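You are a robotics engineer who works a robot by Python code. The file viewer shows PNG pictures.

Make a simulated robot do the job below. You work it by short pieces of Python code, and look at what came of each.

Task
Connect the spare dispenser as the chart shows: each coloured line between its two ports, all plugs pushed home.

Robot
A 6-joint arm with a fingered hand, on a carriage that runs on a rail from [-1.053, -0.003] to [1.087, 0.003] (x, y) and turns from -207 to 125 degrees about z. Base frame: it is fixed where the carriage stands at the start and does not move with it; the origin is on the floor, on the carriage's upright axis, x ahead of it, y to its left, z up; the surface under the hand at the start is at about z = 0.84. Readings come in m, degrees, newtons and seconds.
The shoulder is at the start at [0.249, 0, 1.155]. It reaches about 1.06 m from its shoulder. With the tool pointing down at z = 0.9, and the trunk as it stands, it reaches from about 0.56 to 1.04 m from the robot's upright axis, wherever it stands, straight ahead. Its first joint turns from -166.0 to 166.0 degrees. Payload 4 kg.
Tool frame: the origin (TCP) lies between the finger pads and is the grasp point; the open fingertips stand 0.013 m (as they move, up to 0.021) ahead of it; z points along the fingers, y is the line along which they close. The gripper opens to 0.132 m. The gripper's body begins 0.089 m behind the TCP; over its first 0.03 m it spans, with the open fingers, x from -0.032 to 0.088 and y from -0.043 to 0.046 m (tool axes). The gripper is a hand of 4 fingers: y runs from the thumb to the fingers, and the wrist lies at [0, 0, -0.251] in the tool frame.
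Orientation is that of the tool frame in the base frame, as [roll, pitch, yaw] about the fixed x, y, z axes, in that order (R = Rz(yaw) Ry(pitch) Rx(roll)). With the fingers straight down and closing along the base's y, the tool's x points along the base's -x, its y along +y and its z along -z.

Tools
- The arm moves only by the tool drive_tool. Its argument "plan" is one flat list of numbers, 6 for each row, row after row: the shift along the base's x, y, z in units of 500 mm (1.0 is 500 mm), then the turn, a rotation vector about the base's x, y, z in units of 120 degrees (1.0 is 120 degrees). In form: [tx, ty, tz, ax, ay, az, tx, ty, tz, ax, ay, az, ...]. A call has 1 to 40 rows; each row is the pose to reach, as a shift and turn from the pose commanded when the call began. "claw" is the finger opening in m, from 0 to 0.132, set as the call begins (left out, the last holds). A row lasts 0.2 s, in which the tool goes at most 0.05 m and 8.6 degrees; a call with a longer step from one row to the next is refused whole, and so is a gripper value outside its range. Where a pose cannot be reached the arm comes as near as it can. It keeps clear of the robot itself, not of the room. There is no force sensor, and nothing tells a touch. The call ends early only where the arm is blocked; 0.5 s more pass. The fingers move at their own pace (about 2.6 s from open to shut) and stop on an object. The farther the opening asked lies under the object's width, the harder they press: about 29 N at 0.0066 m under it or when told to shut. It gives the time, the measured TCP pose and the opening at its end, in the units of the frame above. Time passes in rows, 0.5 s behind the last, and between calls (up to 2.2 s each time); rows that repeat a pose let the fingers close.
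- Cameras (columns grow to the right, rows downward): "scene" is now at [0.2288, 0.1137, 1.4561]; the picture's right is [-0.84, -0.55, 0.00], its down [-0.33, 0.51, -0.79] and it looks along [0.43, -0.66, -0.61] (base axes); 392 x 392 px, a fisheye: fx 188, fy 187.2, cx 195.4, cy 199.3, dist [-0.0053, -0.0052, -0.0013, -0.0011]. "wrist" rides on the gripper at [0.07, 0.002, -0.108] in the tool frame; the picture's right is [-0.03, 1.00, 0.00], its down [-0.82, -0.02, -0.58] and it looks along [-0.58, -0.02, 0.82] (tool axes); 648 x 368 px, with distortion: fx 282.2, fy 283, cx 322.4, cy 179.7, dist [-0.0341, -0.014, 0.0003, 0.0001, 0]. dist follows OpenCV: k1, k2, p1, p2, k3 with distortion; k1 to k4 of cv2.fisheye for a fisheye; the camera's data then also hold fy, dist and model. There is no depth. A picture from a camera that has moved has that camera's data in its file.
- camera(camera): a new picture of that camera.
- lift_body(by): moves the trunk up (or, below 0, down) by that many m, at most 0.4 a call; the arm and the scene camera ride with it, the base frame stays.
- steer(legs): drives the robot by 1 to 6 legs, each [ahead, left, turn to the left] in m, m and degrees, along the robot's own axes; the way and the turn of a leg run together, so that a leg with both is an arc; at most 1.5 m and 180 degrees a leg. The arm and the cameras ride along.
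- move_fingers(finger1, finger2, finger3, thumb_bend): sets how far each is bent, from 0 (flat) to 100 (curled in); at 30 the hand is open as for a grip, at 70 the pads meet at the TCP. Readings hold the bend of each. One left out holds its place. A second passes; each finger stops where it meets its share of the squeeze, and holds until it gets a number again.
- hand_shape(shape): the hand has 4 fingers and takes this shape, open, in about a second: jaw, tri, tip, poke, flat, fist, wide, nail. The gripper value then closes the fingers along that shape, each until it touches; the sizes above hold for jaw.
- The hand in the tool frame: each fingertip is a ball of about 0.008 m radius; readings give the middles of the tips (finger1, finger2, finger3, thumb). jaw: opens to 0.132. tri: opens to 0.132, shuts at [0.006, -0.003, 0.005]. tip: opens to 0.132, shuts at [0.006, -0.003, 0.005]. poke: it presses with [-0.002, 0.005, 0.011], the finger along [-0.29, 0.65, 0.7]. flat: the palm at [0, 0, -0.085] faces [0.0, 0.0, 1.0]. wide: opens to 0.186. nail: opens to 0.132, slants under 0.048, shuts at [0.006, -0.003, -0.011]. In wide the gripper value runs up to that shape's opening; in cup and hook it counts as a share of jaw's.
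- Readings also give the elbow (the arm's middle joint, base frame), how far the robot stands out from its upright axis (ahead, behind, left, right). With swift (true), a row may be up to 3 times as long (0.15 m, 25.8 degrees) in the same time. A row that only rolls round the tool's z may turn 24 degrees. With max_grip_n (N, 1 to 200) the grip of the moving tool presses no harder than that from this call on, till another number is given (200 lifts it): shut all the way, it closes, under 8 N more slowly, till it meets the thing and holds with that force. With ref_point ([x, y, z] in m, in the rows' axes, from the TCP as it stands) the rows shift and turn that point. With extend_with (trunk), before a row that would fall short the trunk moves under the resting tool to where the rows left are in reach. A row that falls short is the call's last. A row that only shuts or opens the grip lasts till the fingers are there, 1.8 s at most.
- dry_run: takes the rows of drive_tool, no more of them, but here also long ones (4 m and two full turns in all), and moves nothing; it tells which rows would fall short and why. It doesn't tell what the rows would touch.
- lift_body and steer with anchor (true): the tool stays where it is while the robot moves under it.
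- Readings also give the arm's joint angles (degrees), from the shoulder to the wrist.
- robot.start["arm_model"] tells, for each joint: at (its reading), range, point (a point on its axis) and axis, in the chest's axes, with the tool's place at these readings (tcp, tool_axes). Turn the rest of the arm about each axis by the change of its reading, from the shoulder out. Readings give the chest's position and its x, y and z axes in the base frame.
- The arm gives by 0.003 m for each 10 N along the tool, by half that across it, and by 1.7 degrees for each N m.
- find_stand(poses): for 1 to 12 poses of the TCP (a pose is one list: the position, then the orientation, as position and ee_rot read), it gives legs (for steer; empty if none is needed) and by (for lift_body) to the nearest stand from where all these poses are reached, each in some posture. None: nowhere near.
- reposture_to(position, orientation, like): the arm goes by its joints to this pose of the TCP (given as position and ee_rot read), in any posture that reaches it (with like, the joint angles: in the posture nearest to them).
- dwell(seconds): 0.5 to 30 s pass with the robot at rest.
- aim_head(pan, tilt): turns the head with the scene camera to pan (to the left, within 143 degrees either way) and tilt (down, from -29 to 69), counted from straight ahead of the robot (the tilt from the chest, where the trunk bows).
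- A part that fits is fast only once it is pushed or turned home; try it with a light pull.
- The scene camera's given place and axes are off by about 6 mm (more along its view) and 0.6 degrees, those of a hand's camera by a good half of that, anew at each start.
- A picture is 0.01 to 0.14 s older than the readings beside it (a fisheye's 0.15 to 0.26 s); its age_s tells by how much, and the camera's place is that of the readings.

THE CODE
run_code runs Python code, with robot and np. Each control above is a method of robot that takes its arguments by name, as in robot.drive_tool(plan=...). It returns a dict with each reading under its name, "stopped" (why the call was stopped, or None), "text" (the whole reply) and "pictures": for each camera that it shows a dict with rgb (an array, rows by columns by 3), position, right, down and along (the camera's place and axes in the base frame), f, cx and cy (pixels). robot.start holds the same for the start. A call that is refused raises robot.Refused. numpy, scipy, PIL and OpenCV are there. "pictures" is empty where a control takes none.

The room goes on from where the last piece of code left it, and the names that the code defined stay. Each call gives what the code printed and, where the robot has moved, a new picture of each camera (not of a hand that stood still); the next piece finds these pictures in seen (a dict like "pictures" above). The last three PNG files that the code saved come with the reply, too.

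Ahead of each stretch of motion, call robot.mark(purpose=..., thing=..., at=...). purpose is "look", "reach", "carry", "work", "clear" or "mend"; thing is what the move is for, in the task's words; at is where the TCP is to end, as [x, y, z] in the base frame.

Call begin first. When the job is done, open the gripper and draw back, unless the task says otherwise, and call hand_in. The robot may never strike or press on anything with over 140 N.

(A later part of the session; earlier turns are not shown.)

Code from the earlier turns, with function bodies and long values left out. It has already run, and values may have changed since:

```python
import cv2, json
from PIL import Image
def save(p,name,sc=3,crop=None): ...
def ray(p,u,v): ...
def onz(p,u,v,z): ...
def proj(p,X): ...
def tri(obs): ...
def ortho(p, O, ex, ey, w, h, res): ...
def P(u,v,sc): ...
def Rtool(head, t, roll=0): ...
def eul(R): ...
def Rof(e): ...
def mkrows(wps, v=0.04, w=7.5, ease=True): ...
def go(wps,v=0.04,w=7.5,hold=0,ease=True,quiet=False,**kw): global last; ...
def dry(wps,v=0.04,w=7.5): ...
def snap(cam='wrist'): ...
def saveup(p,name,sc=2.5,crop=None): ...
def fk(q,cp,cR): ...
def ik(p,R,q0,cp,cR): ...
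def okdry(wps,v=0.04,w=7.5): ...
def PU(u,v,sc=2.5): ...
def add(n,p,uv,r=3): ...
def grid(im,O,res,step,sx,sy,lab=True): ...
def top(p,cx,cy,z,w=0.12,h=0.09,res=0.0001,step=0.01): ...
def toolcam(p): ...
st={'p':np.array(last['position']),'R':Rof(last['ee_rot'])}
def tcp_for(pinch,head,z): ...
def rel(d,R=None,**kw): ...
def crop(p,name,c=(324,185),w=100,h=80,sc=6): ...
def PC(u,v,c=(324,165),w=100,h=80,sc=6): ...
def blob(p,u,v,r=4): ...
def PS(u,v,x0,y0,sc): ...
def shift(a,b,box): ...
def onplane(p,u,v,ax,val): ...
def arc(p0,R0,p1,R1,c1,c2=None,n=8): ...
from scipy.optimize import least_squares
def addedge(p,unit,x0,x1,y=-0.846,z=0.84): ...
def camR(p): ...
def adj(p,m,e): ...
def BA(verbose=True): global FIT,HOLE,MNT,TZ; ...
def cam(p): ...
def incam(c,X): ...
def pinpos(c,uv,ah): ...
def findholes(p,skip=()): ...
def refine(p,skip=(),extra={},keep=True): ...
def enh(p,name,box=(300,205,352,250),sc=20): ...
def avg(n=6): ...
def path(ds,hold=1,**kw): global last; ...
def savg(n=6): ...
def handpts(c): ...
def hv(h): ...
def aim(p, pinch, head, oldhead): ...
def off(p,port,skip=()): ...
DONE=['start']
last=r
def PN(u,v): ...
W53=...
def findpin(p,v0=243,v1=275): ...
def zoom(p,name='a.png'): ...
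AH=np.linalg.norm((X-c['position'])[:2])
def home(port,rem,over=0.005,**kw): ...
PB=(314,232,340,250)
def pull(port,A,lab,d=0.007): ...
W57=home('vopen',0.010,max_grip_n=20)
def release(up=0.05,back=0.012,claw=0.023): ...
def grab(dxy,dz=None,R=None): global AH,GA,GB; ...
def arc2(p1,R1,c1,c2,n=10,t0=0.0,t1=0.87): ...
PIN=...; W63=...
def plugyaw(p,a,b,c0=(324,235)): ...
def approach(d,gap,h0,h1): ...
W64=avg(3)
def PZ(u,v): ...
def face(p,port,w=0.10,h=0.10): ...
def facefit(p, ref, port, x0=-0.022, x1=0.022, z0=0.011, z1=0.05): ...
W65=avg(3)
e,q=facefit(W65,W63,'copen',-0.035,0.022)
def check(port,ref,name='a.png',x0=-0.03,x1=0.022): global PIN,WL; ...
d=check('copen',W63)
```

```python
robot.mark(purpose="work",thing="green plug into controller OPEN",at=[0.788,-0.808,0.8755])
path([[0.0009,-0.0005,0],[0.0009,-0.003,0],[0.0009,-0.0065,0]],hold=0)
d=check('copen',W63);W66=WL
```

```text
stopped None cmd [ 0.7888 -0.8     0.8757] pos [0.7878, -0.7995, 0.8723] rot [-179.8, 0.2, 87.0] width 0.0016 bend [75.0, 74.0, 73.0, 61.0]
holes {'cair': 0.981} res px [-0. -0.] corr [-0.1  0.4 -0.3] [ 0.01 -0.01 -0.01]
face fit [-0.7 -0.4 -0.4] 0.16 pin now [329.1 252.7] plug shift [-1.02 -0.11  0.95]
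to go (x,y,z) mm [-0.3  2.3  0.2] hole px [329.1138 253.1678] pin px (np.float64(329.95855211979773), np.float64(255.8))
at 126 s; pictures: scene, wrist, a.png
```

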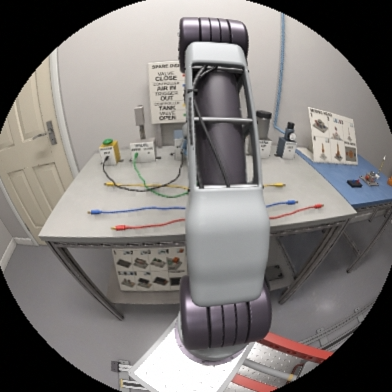

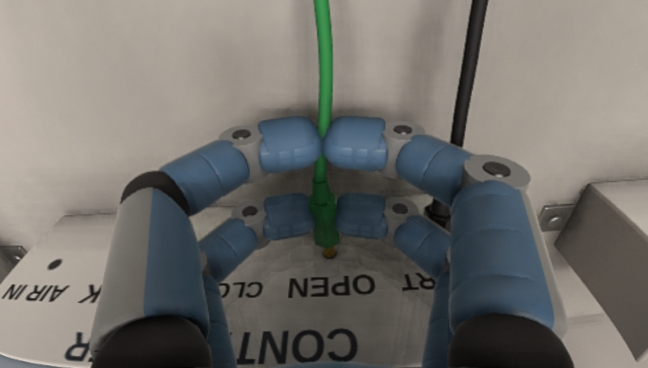

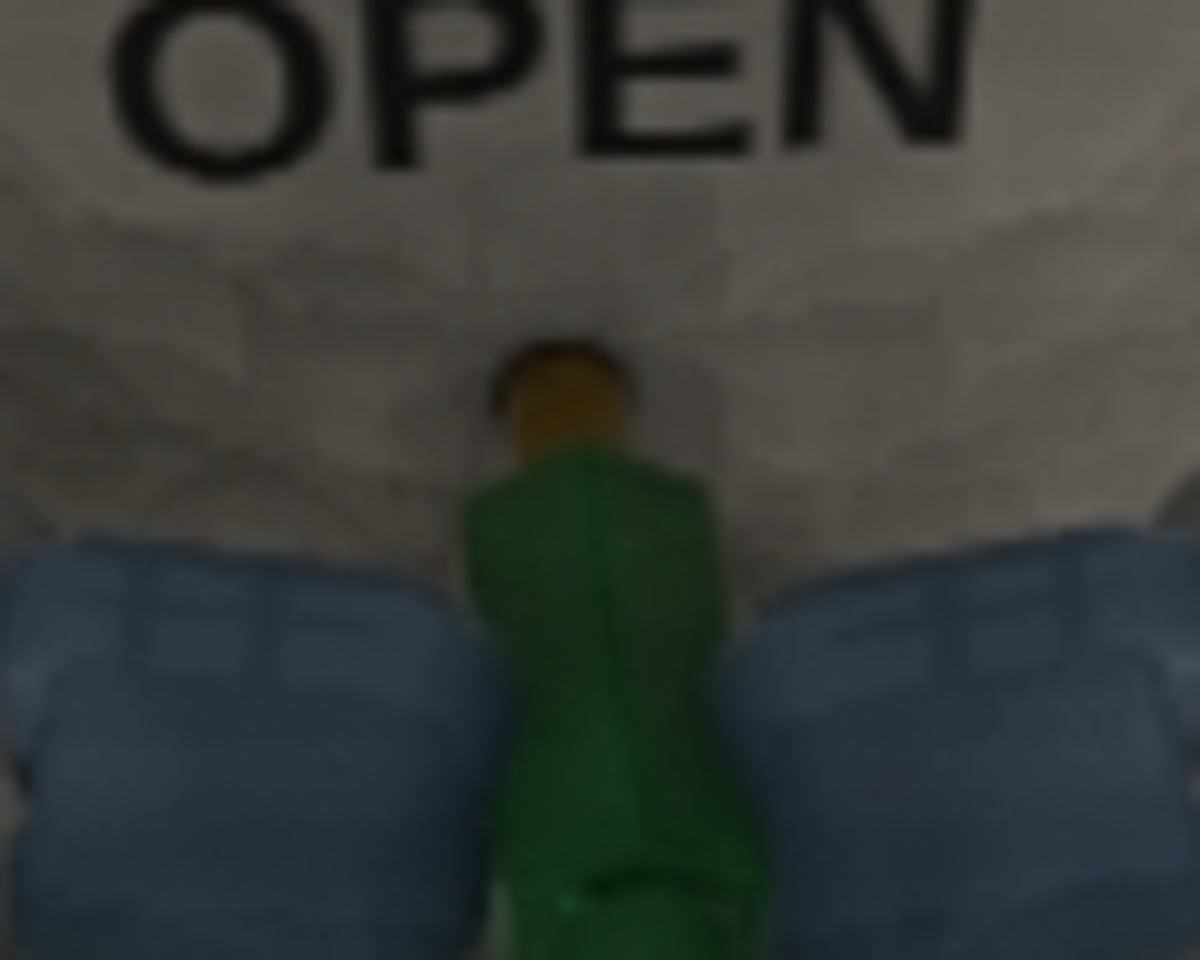

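```python
def flush(p,port,ref):
    # gap between the body's front and the face, from the top ridge's end in the picture
    c=cam(p);e,q=facefit(p,ref,port,-0.03,0.022);c['position']=c['position']+e
    e,q=facefit(p,ref,port,-0.03,0.022);c['position']=c['position']+e
    print('fit',round(q,2),'ridge end if flush (zoom px)',[(386-1-u+.5)*10 for u in proj(c,HOLE[port]+[0,0,0.0069])[:,0]],[(293-1-v+.5)*10 for v in proj(c,HOLE[port]+[0,0,0.0069])[:,1]])
W67=home('copen',0.010,max_grip_n=20);print(shift(W66,W67,PB));flush(W67,'copen',W63)
flush(W57,'vopen',W53)
```

```text
stopped None cmd [ 0.7888 -0.815   0.8757] pos [0.7884, -0.8098, 0.8731] rot [180.0, -0.1, 86.9] width 0.0019 bend [75.0, 74.0, 73.0, 61.0]
holes {'cair': 0.979} res px [-0.  0.] corr [-0.7  0.1  1.2] [-0.02  0.04 -0.01]
to go (x,y,z) mm [-0.4 13.4  0.7] hole px [327.4454 238.9345] pin px (np.float64(329.95855211979773), np.float64(255.8))
cmd-cam y -0.07464065768494887
[-1.27 -0.87  0.89]
fit 0.19 ridge end if flush (zoom px) [np.float64(583.9484419312362)] [np.float64(426.1578962637219)]
fit 0.17 ridge end if flush (zoom px) [np.float64(602.7825930747963)] [np.float64(441.3501045197327)]
at 127 s; pictures: scene, wrist, a.png
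```

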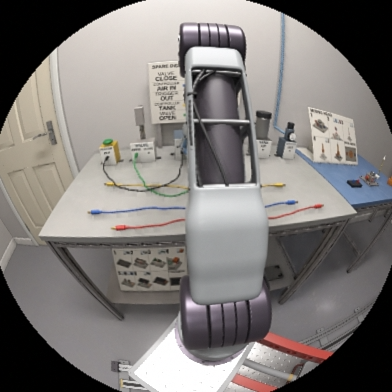

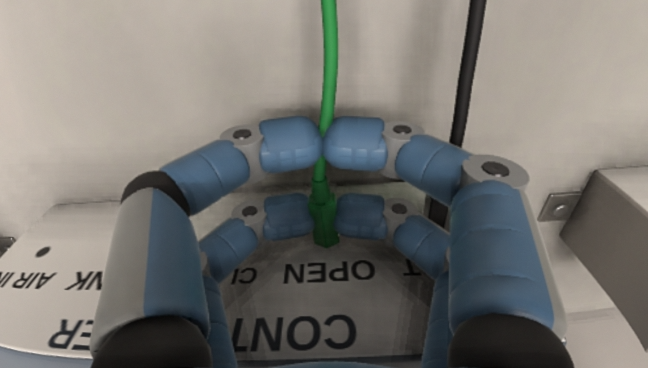

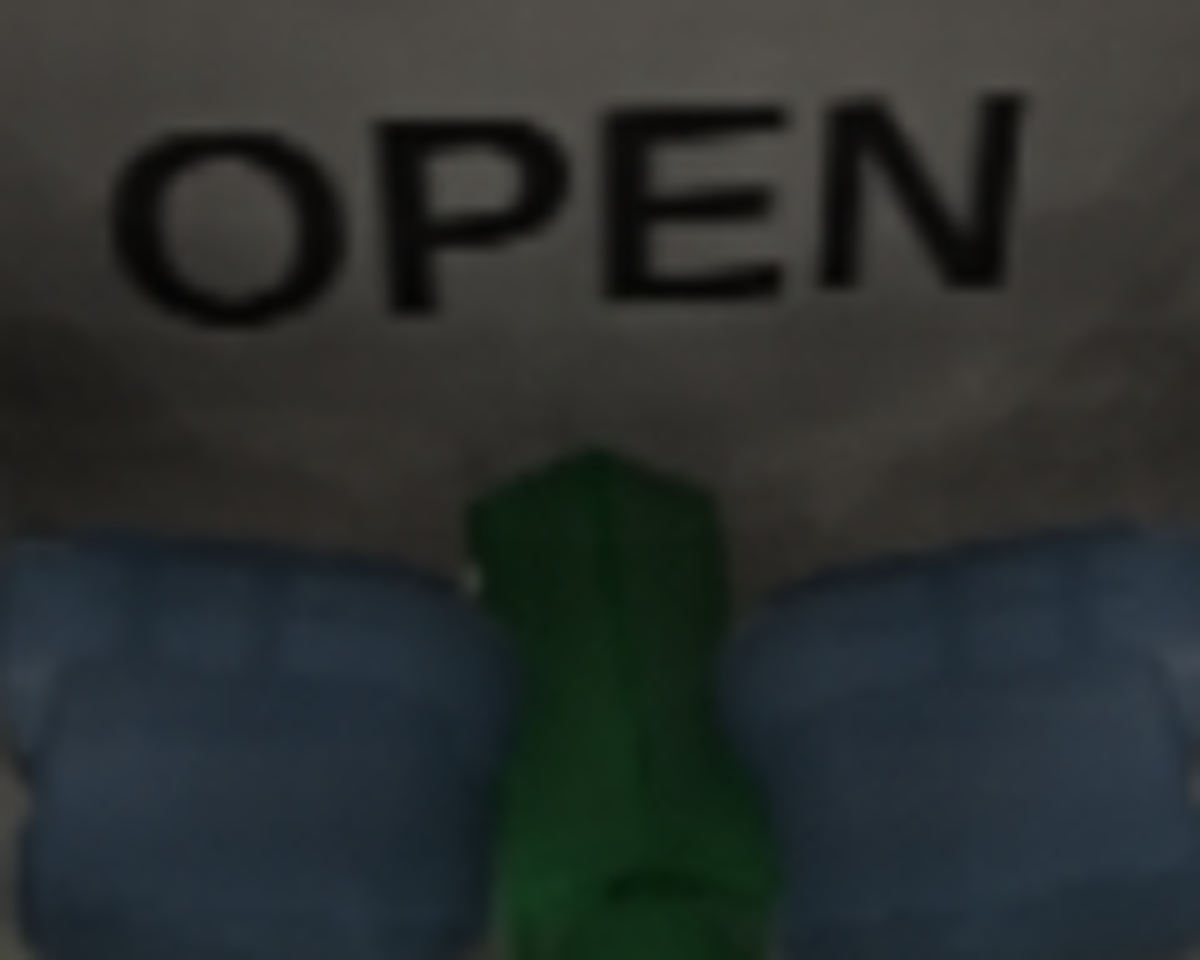

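```python
def pull2(port,A,ref,d=0.010):
    path([[0,0.003,0],[0,0.0055,0],[0,0.0075,0],[0,d,0]],hold=1,max_grip_n=4)
    B=avg(3);refine(B,skip=DONE+[port],keep=False);zoom(B,'b.png');flush(B,port,ref);off(B,port)
    print('cmd-cam y',st['p'][1]-cam(B)['position'][1],'plug',shift(A,B,(314,238,340,252)),'label',shift(A,B,(285,258,370,283)),last['fingertips'])
    return B
W68=pull2('copen',W67,W63)
```

```text
stopped None cmd [ 0.7888 -0.805   0.8757] pos [0.7885, -0.8072, 0.8748] rot [-179.9, 0.1, 87.0] width 0.0021 bend [75.0, 73.0, 72.0, 60.0]
holes {'cair': 0.979} res px [ 0. -0.] corr [ 0.2 -0.  -0.2] [ 0.   -0.01  0.  ]
fit 0.17 ridge end if flush (zoom px) [np.float64(580.4488938757828)] [np.float64(414.5244633377851)]
to go (x,y,z) mm [-0.7 10.3 -1.4] hole px [327.2599 240.1915] pin px (np.float64(329.95855211979773), np.float64(255.8))
cmd-cam y -0.06777512168170707 plug [0.53 1.17 0.98] label [0.51 0.91 0.94] [[0.0178, 0.006, -0.0098], [-0.0174, 0.0111, -0.0109], [-0.0175, -0.014, -0.0097], [0.0188, -0.0093, -0.01]]
at 128 s; pictures: scene, wrist, b.png
```

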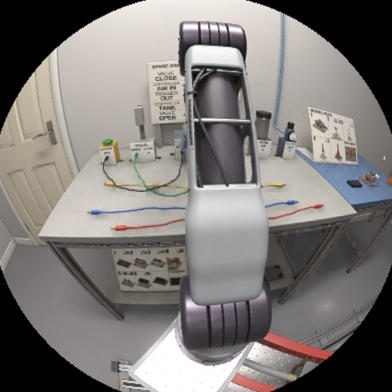

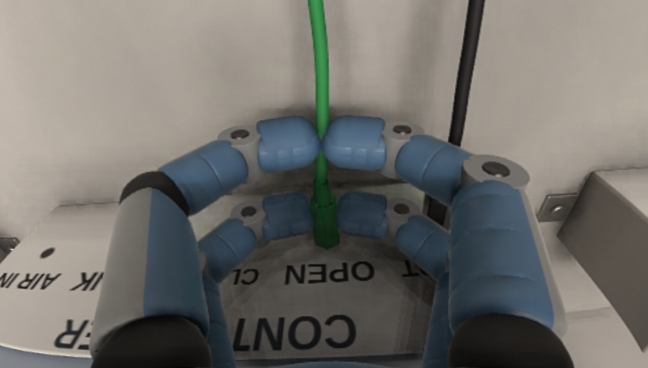

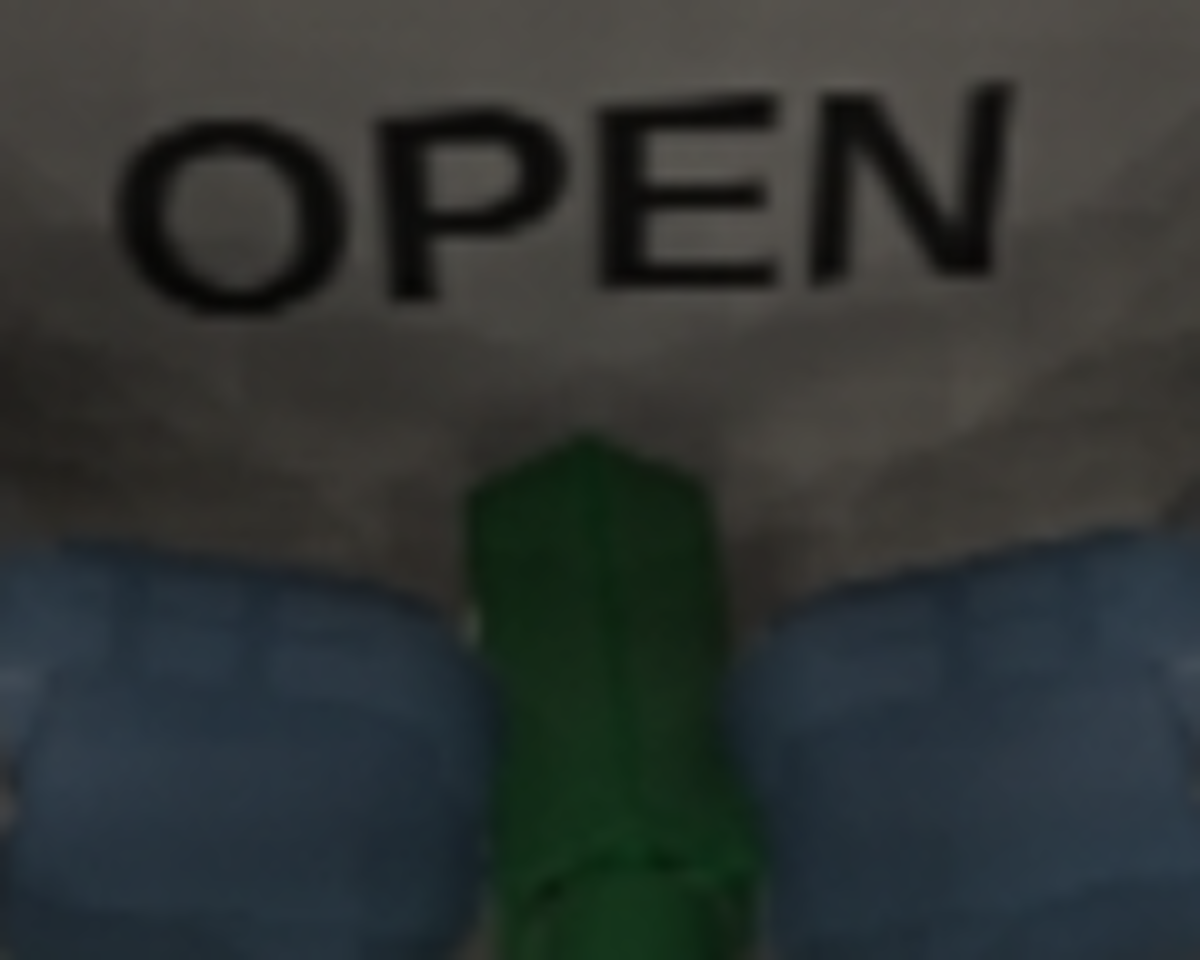

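```python
DONE.append('copen')
def release(up=0.05,back=0.012,claw=0.019):
    robot.mark(purpose="clear",thing="let go of the seated plug",at=[float(a) for a in st['p']+[0,back,up]])
    path([[0,-0.002,0],[0,-0.002,0],[0,-0.002,0],[0,-0.001,0.008],[0,back*.5,up*.5],[0,back,up]],hold=0,claw=claw)
release()
W69=avg(2);saveup(W69,'b.png')
wp=arc2([0.517,-0.606,0.885],Rtool(-180,0),[0.74,-0.73,0.95],[0.54,-0.62,0.96],10)
if okdry(wp):
    robot.mark(purpose="reach",thing="near plug of the yellow line",at=[0.517,-0.606,0.839])
    go(wp,claw=0.024)
    W70=avg(3);refine(W70,skip=DONE);print(last['fingertips'],handpts(cam(W70)))
    Image.fromarray(top(cam(W70),0.51,-0.605,TZ+0.0065,0.12,0.09,0.0001)).save('c.png')
    S8=savg(5);Image.fromarray(top(S8,0.9,-0.65,0.846,0.7,0.5,0.0006,0.05)).save('a.png')
```

```text
stopped None cmd [ 0.7888 -0.793   0.9257] pos [0.7886, -0.7933, 0.9234] rot [-179.9, 0.1, 87.0] width 0.0196 bend [70.0, 70.0, 70.0, 54.0]
rows 14 stopped None pos [0.5172, -0.6071, 0.8799] err mm [ 0.2 -1.1 -5.1] rot err [-0.1 -0.1 -0. ] width 0.0231 bend [68.0, 68.0, 68.0, 52.0] J [86.0, 15.9, 0.0, 105.7, 0.2, 58.3, -35.3]
holes {'reg': 0.987} res px [ 0.1 -0. ] corr [ 0.7 -0.8 -0.1] [-0.01 -0.01  0.06]
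[[0.0178, 0.0202, -0.0099], [-0.0174, 0.0198, -0.0115], [-0.0172, -0.0199, -0.0108], [0.0187, -0.0203, -0.0114]] (array([ 0.4971, -0.6074,  0.8762]), array([ 0.533 , -0.6081,  0.8763]))
at 133 s; pictures: scene, wrist, b.png, c.png, a.png
```

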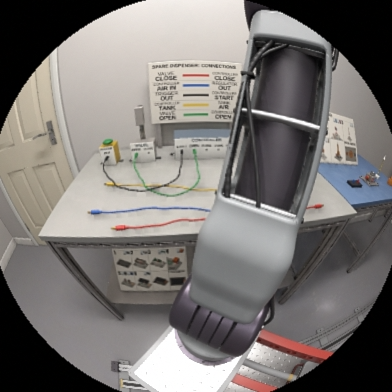

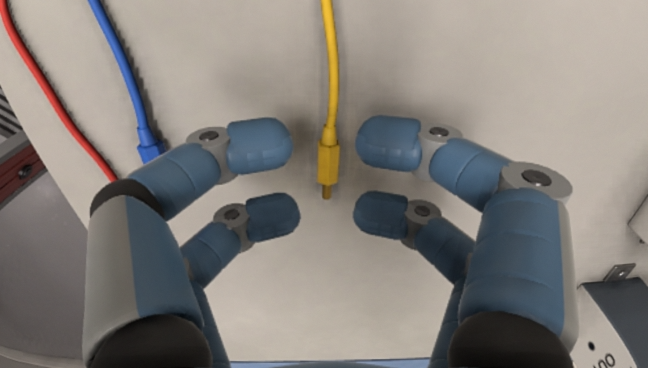

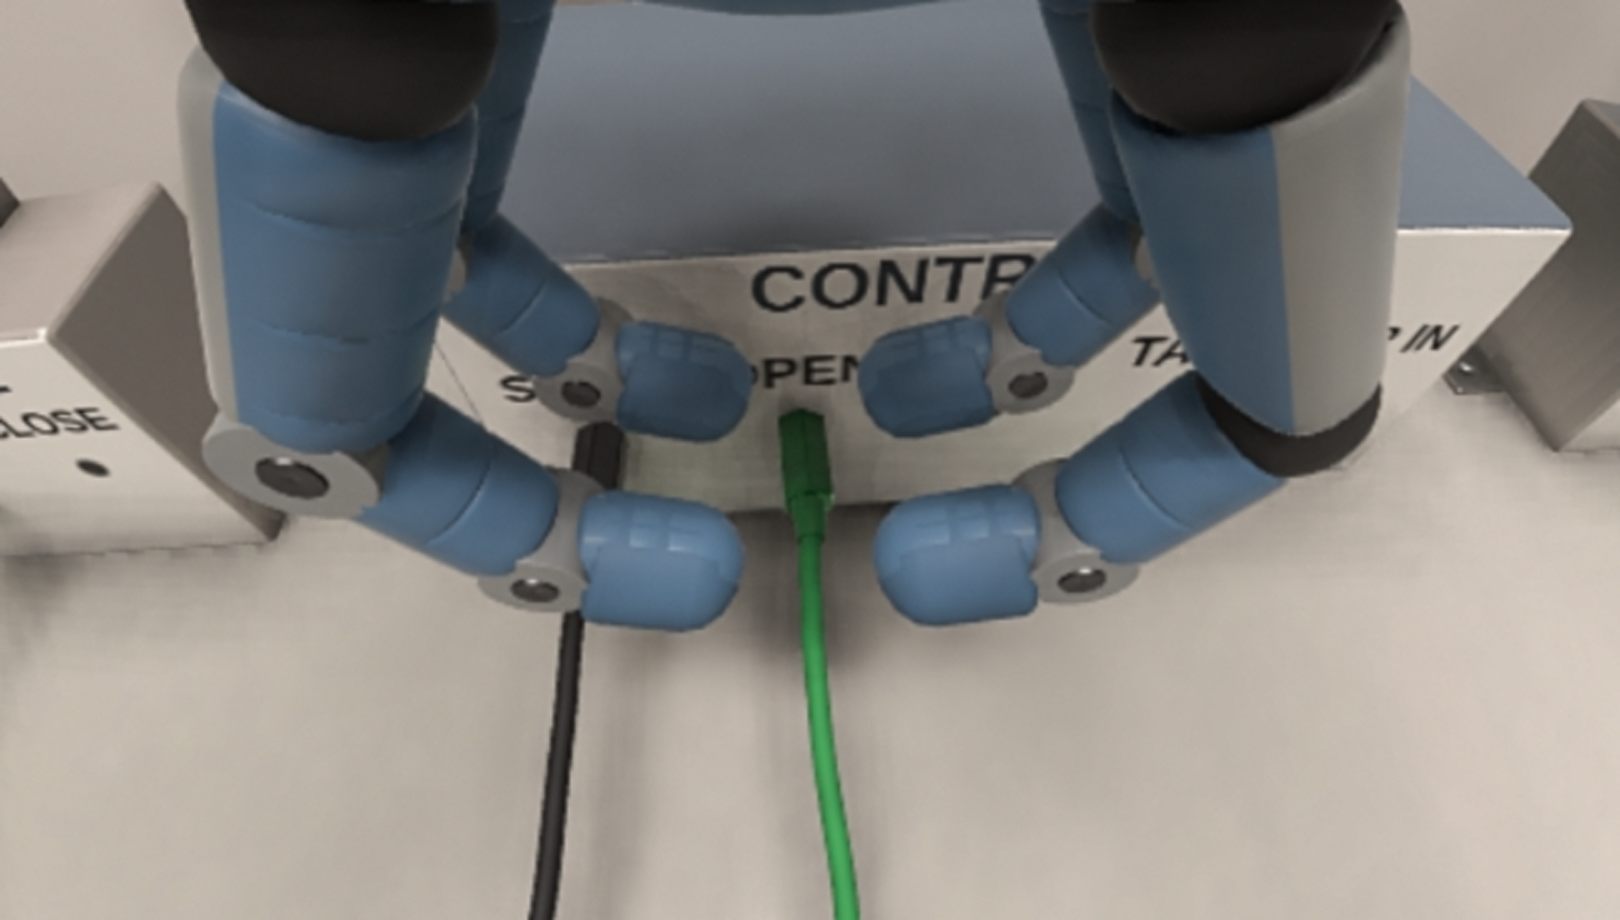

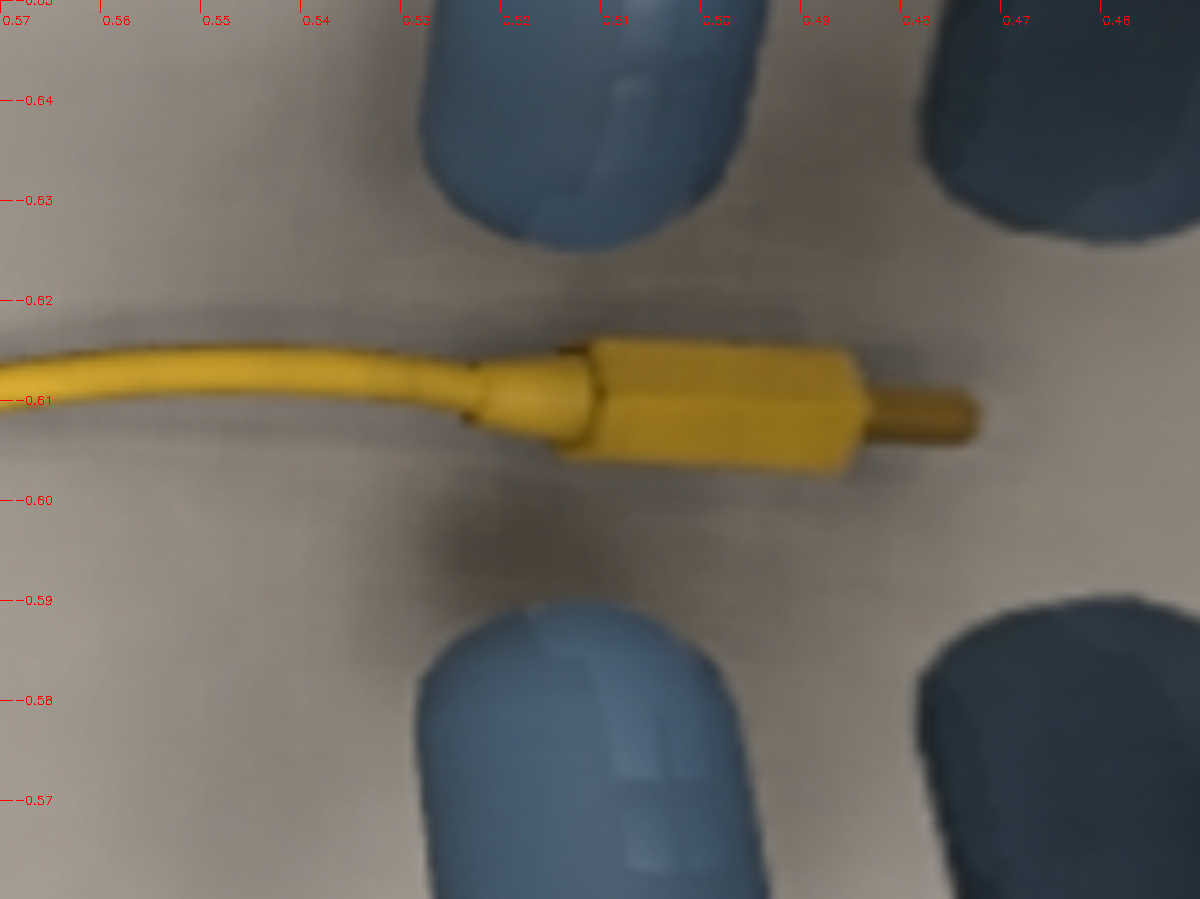

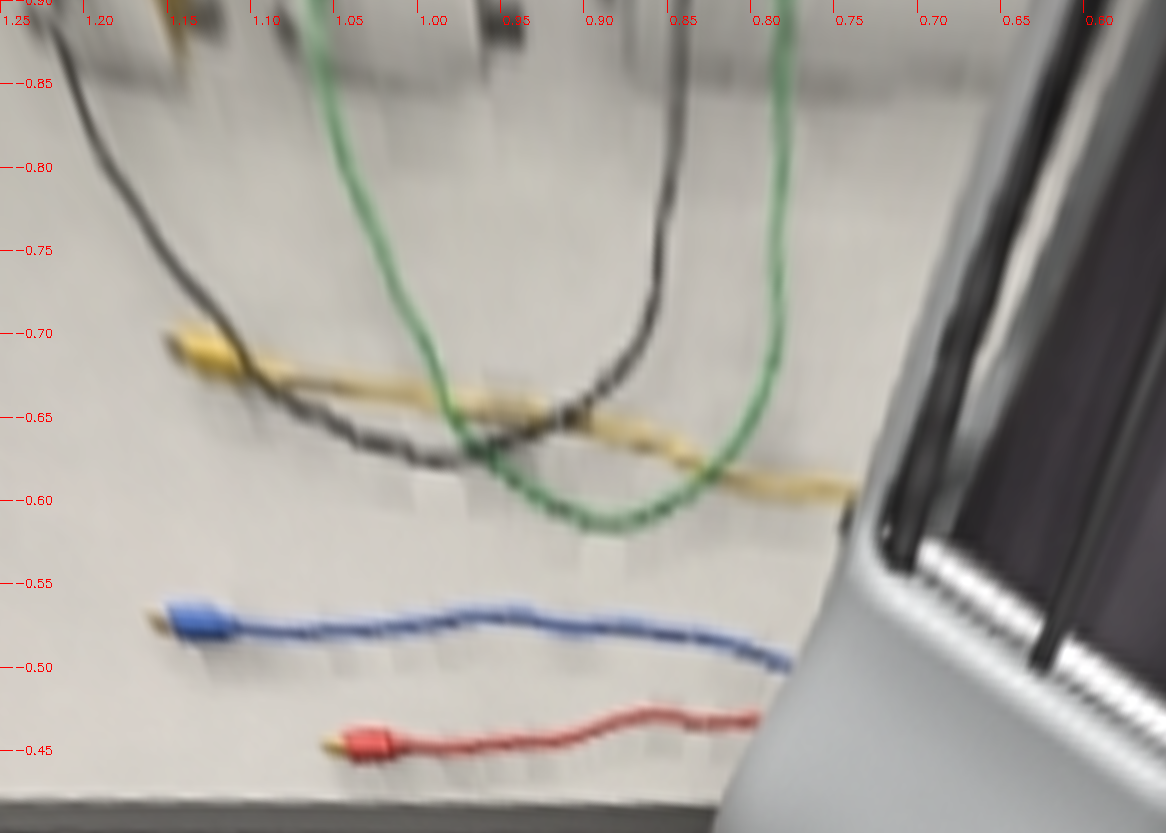

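```python
grab([0.0057,-0.002],0.839-st['p'][2],Rtool(178,0))
robot.mark(purpose="carry",thing="yellow line out from under the black and green loops",at=[0.14,-0.575,0.94])
path([[-0.001,0,0.006],[-0.004,0,0.014],[-0.012,0,0.024],[-0.025,0,0.035],[-0.04,0,0.045]],hold=0)
W71=avg(2);crop(W71,'c.png',(324,185));print(findpin(W71))
```

```text
rows 6 stopped None pos [0.5212, -0.608, 0.8376] err mm [-1.5  0.  -1.4] rot err [ 0.1 -0.   0. ] width 0.0231 bend [69.0, 68.0, 68.0, 52.0] J [85.3, 18.6, 0.0, 109.1, 0.0, 52.3, -32.5]
(array([ 0.5017, -0.6064,  0.8322]), array([ 0.5376, -0.6084,  0.8323]))
rows 5 stopped None pos [0.5217, -0.6095, 0.837] err mm [-1.  -1.5 -2. ] rot err [-0.  -0.2  0. ] width 0.0044 bend [74.0, 72.0, 72.0, 61.0] J [85.3, 18.6, 0.0, 109.0, 0.2, 52.5, -32.7]
holes {} res px [] corr [0. 0. 0.] [0. 0. 0.]
(array([ 0.5014, -0.6058,  0.8343]), array([ 0.5373, -0.6077,  0.8344])) [[0.0177, 0.0083, -0.0102], [-0.0178, 0.0139, -0.0111], [-0.0177, -0.0136, -0.011], [0.0189, -0.0089, -0.0096]]
pin (np.float64(329.5249536464771), np.float64(252.3)) 9.48046875 AH 0.11628501278334212
stopped None cmd [ 0.4827 -0.608   0.884 ] pos [0.4804, -0.609, 0.8812] rot [180.0, -0.1, -2.0] width 0.0047 bend [75.0, 73.0, 73.0, 60.0]
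((np.float64(329.7579995871181), np.float64(252.55)), np.float64(9.4609375))
at 138 s; pictures: scene, wrist, a.png, b.png, c.png
```

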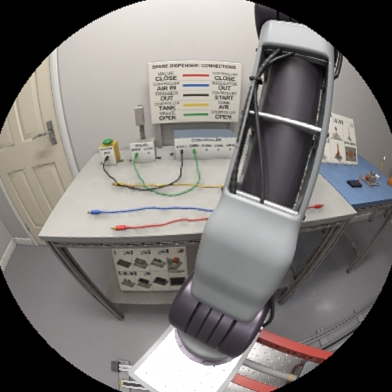

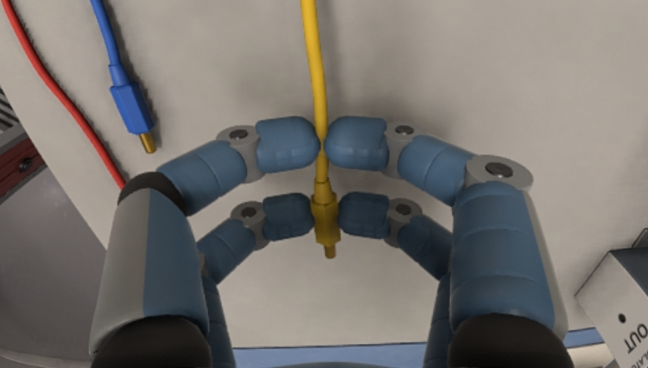

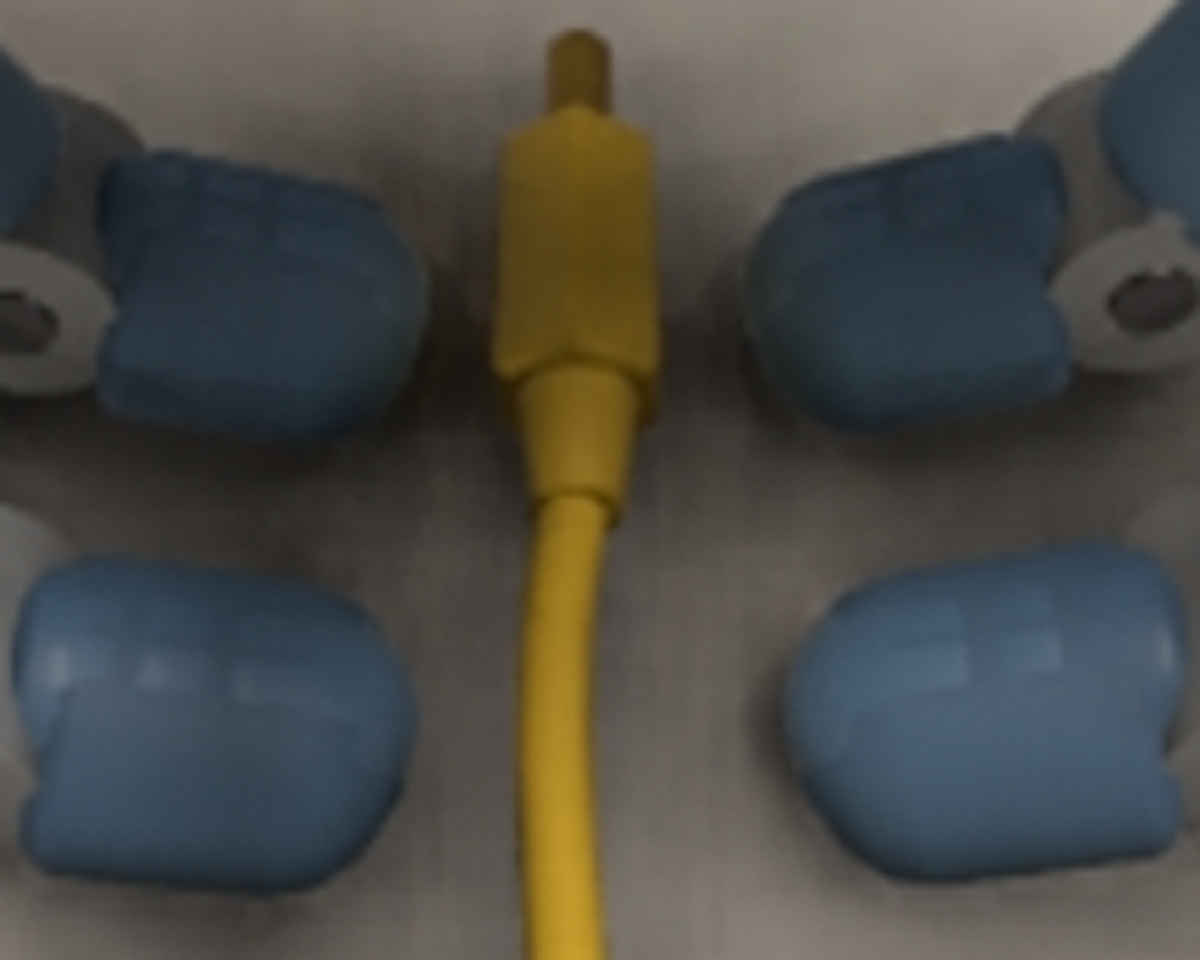

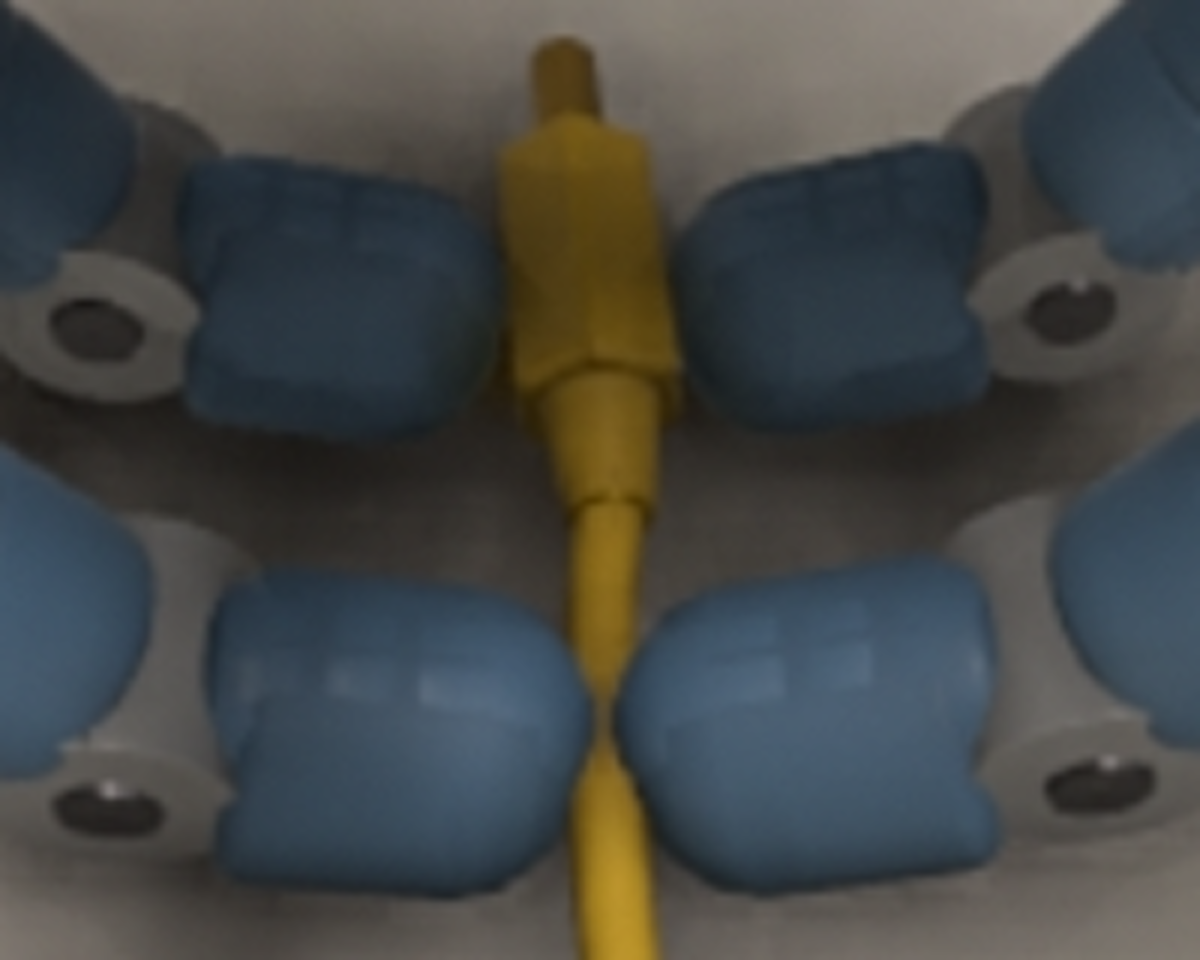

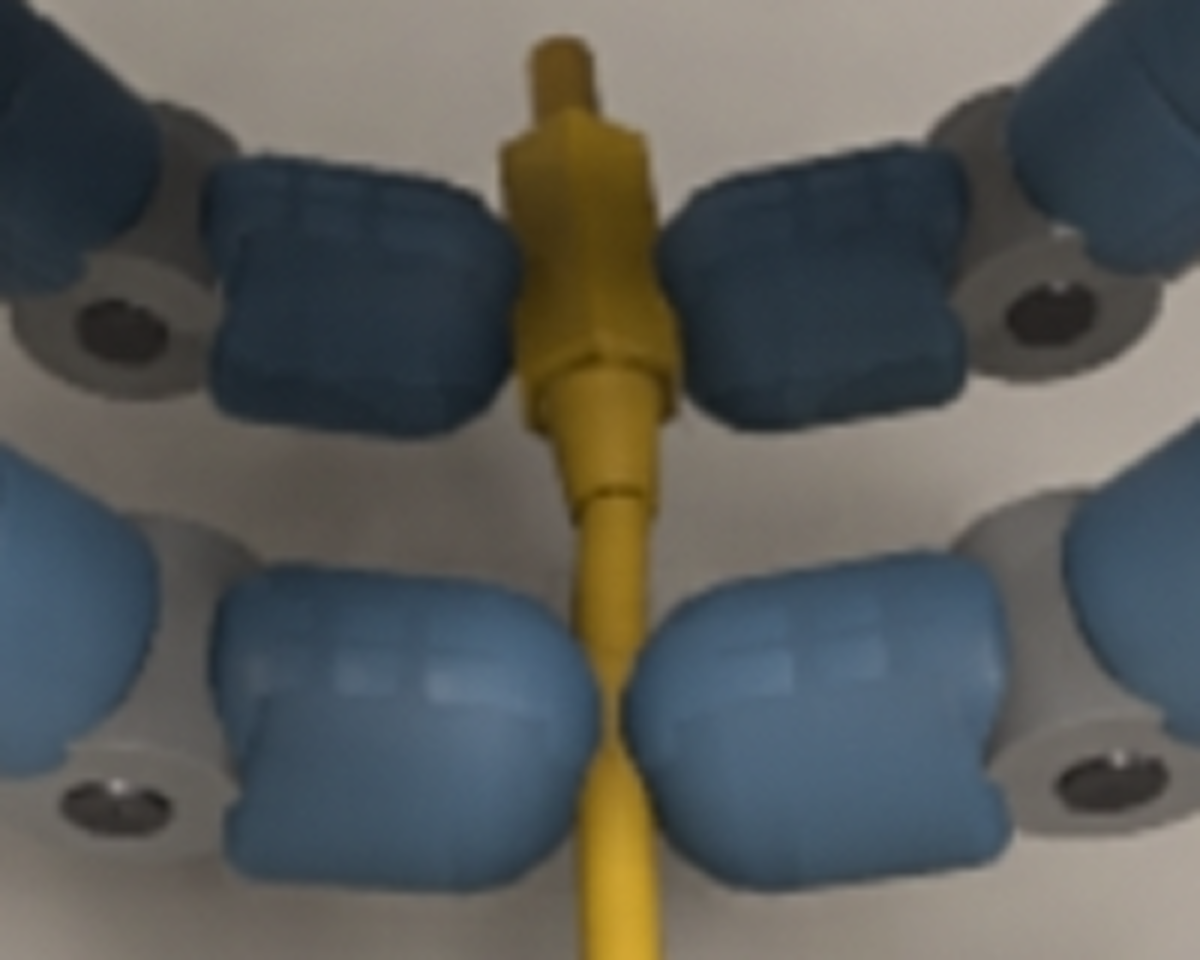

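```python
print(st, AH, PIN, DONE, HOLE)
print({k:v for k,v in last.items() if k not in('pictures','text')})
S=savg(3); saveup(S,'s.png',3) if True else None
```

```text
{'p': array([ 0.4827, -0.608 ,  0.884 ]), 'R': array([[ 0.9994, -0.0349,  0.    ],
       [-0.0349, -0.9994,  0.    ],
       [ 0.    ,  0.    , -1.    ]])} 0.11628501278334212 (np.float64(329.95855211979773), np.float64(255.8)) ['start', 'trig', 'vopen', 'copen'] {'trig': array([ 1.1641, -0.8432,  0.8835]), 'vopen': array([ 1.0305, -0.8431,  0.8835]), 'vclose': array([ 0.9785, -0.8432,  0.8835]), 'start': array([ 0.8382, -0.8436,  0.8835]), 'copen': array([ 0.7857, -0.8437,  0.8835]), 'cclose': array([ 0.7337, -0.8437,  0.8835]), 'ctank': array([ 0.6815, -0.8438,  0.8835]), 'cair': array([ 0.6293, -0.8439,  0.8835]), 'tank': array([ 0.4726, -0.8444,  0.8835]), 'reg': array([ 0.323 , -0.8448,  0.8835])}
{'stopped': None, 'clock': 137.8, 'position': [0.4804, -0.609, 0.8812], 'ee_rot': [180.0, -0.1, -2.0], 'width': 0.0047, 'shape': 'nail', 'bend': [75.0, 73.0, 73.0, 60.0], 'fingertips': [[0.0182, 0.0072, -0.0111], [-0.0182, 0.0119, -0.0113], [-0.0177, -0.0118, -0.0109], [0.019, -0.0093, -0.0107]], 'joint angles': [89.1, 18.7, 0.0, 101.2, 0.1, 60.1, -36.4], 'elbow': [0.6944, -0.3366, 1.2848], "joints allow a turn about the tool's z of": [200.0, -130.0], 'trunk travel left (down, up)': [-0.211, 0.417], 'robot x, y, heading': [0.5509, 0.0053, -39.5], 'stands out': [0.673, 1.503, 0.585, 1.265], 'chest position': [0.8029, -0.2014, 0.8977], 'chest axes': [[0.7754, -0.6315, 0.0], [0.6315, 0.7754, 0.0], [0.0, 0.0, 1.0]], 'head pan, tilt': [-56.7, 37.5]}
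at 138 s; pictures: s.png
```

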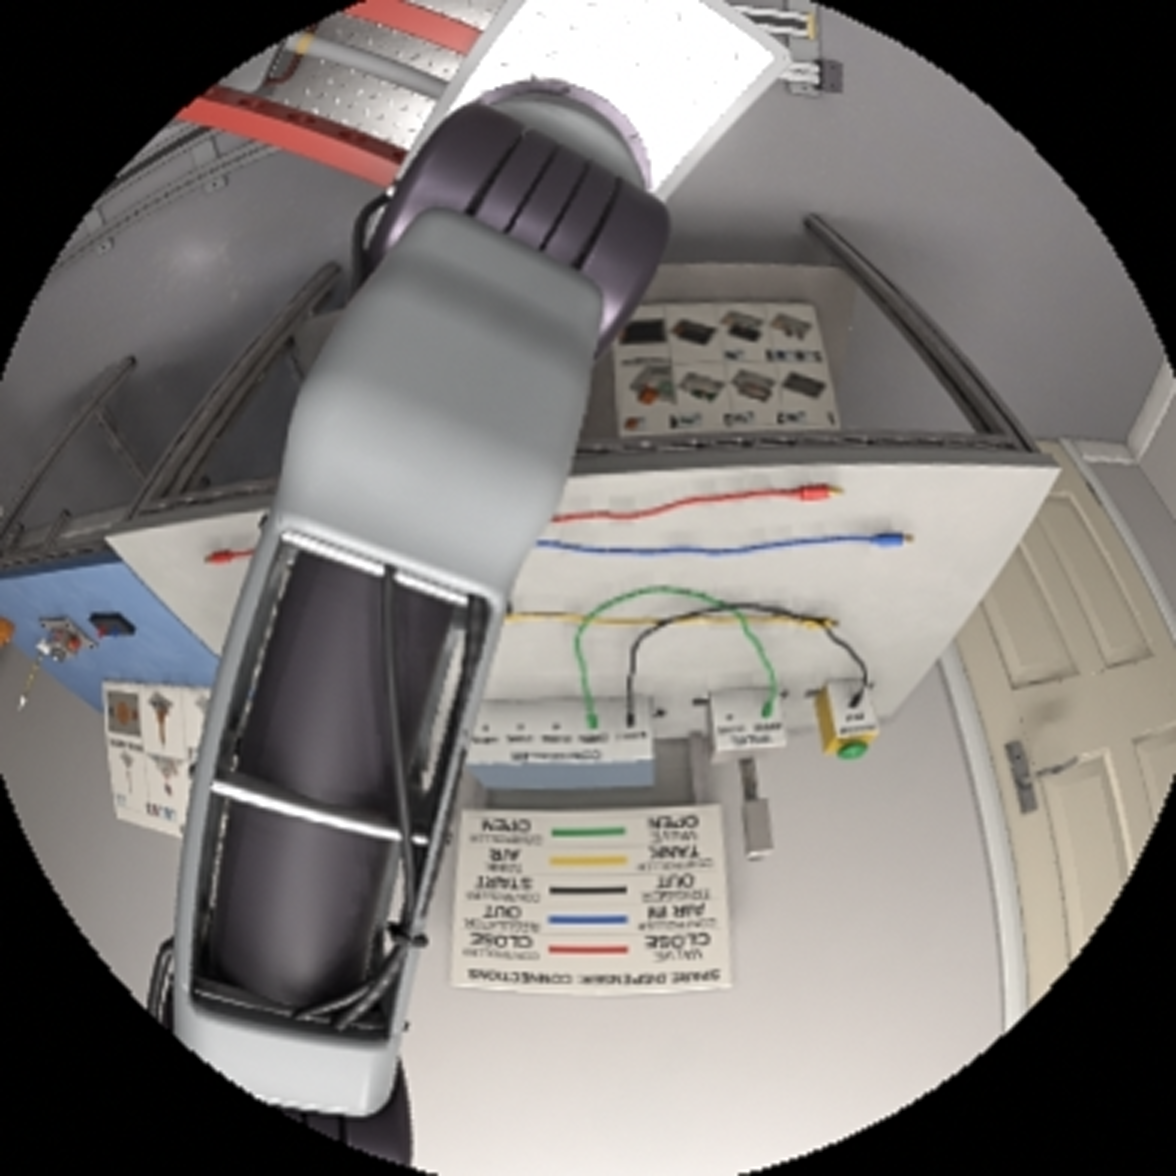

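```python
print(MNT, GA, GB)
crop(S,'b.png',(235,215),70,40,12)
W=avg(2); saveup(W,'a.png',2)
```

```text
[-0.0014  0.0002  0.0013 -0.0007  0.0008  0.0016] {'position': array([ 0.5918, -0.6117,  0.9447]), 'right': array([-0.0598, -0.9982,  0.0012]), 'down': array([-0.8157,  0.0496,  0.5762]), 'along': array([-0.5753,  0.0334, -0.8173]), 'f': 282.2, 'cx': 322.4, 'cy': 179.7, 'fy': 283.0, 'dist': array([-0.0341, -0.014 ,  0.0003,  0.0001,  0.    ]), 'model': 'radial', 'age_s': 0.048, 'rgb': array([[[ 66,  98, 164],
        [ 58,  88, 152],
        [ 48,  78, 138],
        ...,
        [177, 168, 158],
        [176, 168, 158],
        [176, 168, 159]],

       [[ 68,  99, 166],
        [ 59,  90, 155],
        [ 50,  80, 141],
        ...,
        [178, 168, 158],
        [176, 168, 158],
        [176, 168, 158]],

       [[ 68, 100, 166],
        [ 62,  92, 158],
        [ 52,  82, 144],
        ...,
        [177, 168, 158],
        [176, 168, 158],
        [176, 167, 157]],

       ...,

       [[ 83,  78,  74],
        [ 84,  77,  73],
        [ 84,  78,  74],
        ...,
        [ 64,  66,  70],
        [ 60,  64,  68],
        [ 60,  64,  68]],

       [[ 84,  78,  73],
        [ 84,  78,  73],
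        [ 84,  78,  74],
        ...,
        [ 67,  70,  74],
        [ 62,  65,  70],
        [ 60,  64,  68]],

       [[ 82,  77,  72],
        [ 84,  78,  74],
        [ 84,  78,  74],
        ...,
        [ 66,  70,  74],
        [ 62,  66,  70],
        [ 60,  64,  68]]], shape=(368, 648, 3), dtype=uint8), 'tp': array([ 0.5212, -0.608 ,  0.8376]), 'tR': array([[ 0.9994, -0.0349,  0.0001],
       [-0.0349, -0.9994,  0.0017],
       [ 0.    , -0.0017, -1.    ]])} {'position': array([ 0.5915, -0.6114,  0.9467]), 'right': array([-0.0594, -0.9982, -0.0018]), 'down': array([-0.8158,  0.0475,  0.5763]), 'along': array([-0.5752,  0.0357, -0.8172]), 'f': 282.2, 'cx': 322.4, 'cy': 179.7, 'fy': 283.0, 'dist': array([-0.0341, -0.014 ,  0.0003,  0.0001,  0.    ]), 'model': 'radial', 'age_s': 0.048, 'rgb': array([[[ 68, 102, 176],
        [ 68, 102, 175],
        [ 64,  96, 166],
        ...,
        [176, 166, 158],
        [176, 166, 156],
        [176, 166, 156]],

       [[ 68, 102, 176],
        [ 69, 102, 176],
        [ 66,  98, 169],
        ...,
        [175, 166, 156],
        [176, 166, 158],
        [175, 166, 156]],

       [[ 67, 102, 178],
        [ 70, 104, 177],
        [ 68, 100, 171],
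        ...,
        [176, 167, 156],
        [176, 167, 158],
        [175, 166, 156]],

       ...,

       [[ 82,  77,  72],
        [ 83,  77,  73],
        [ 83,  78,  74],
        ...,
        [ 62,  65,  68],
        [ 60,  63,  66],
        [ 60,  62,  66]],

       [[ 83,  78,  74],
        [ 83,  78,  73],
        [ 82,  76,  72],
        ...,
        [ 64,  67,  72],
        [ 62,  64,  68],
        [ 60,  62,  66]],

       [[ 83,  78,  72],
        [ 83,  77,  72],
        [ 84,  78,  74],
        ...,
        [ 66,  68,  73],
        [ 62,  64,  69],
        [ 60,  62,  68]]], shape=(368, 648, 3), dtype=uint8), 'tp': array([ 0.5217, -0.6095,  0.837 ]), 'tR': array([[ 0.9994, -0.0349,  0.0035],
       [-0.0349, -0.9994, -0.0001],
       [ 0.0035,  0.    , -1.    ]])}
at 138 s; pictures: b.png, a.png
```

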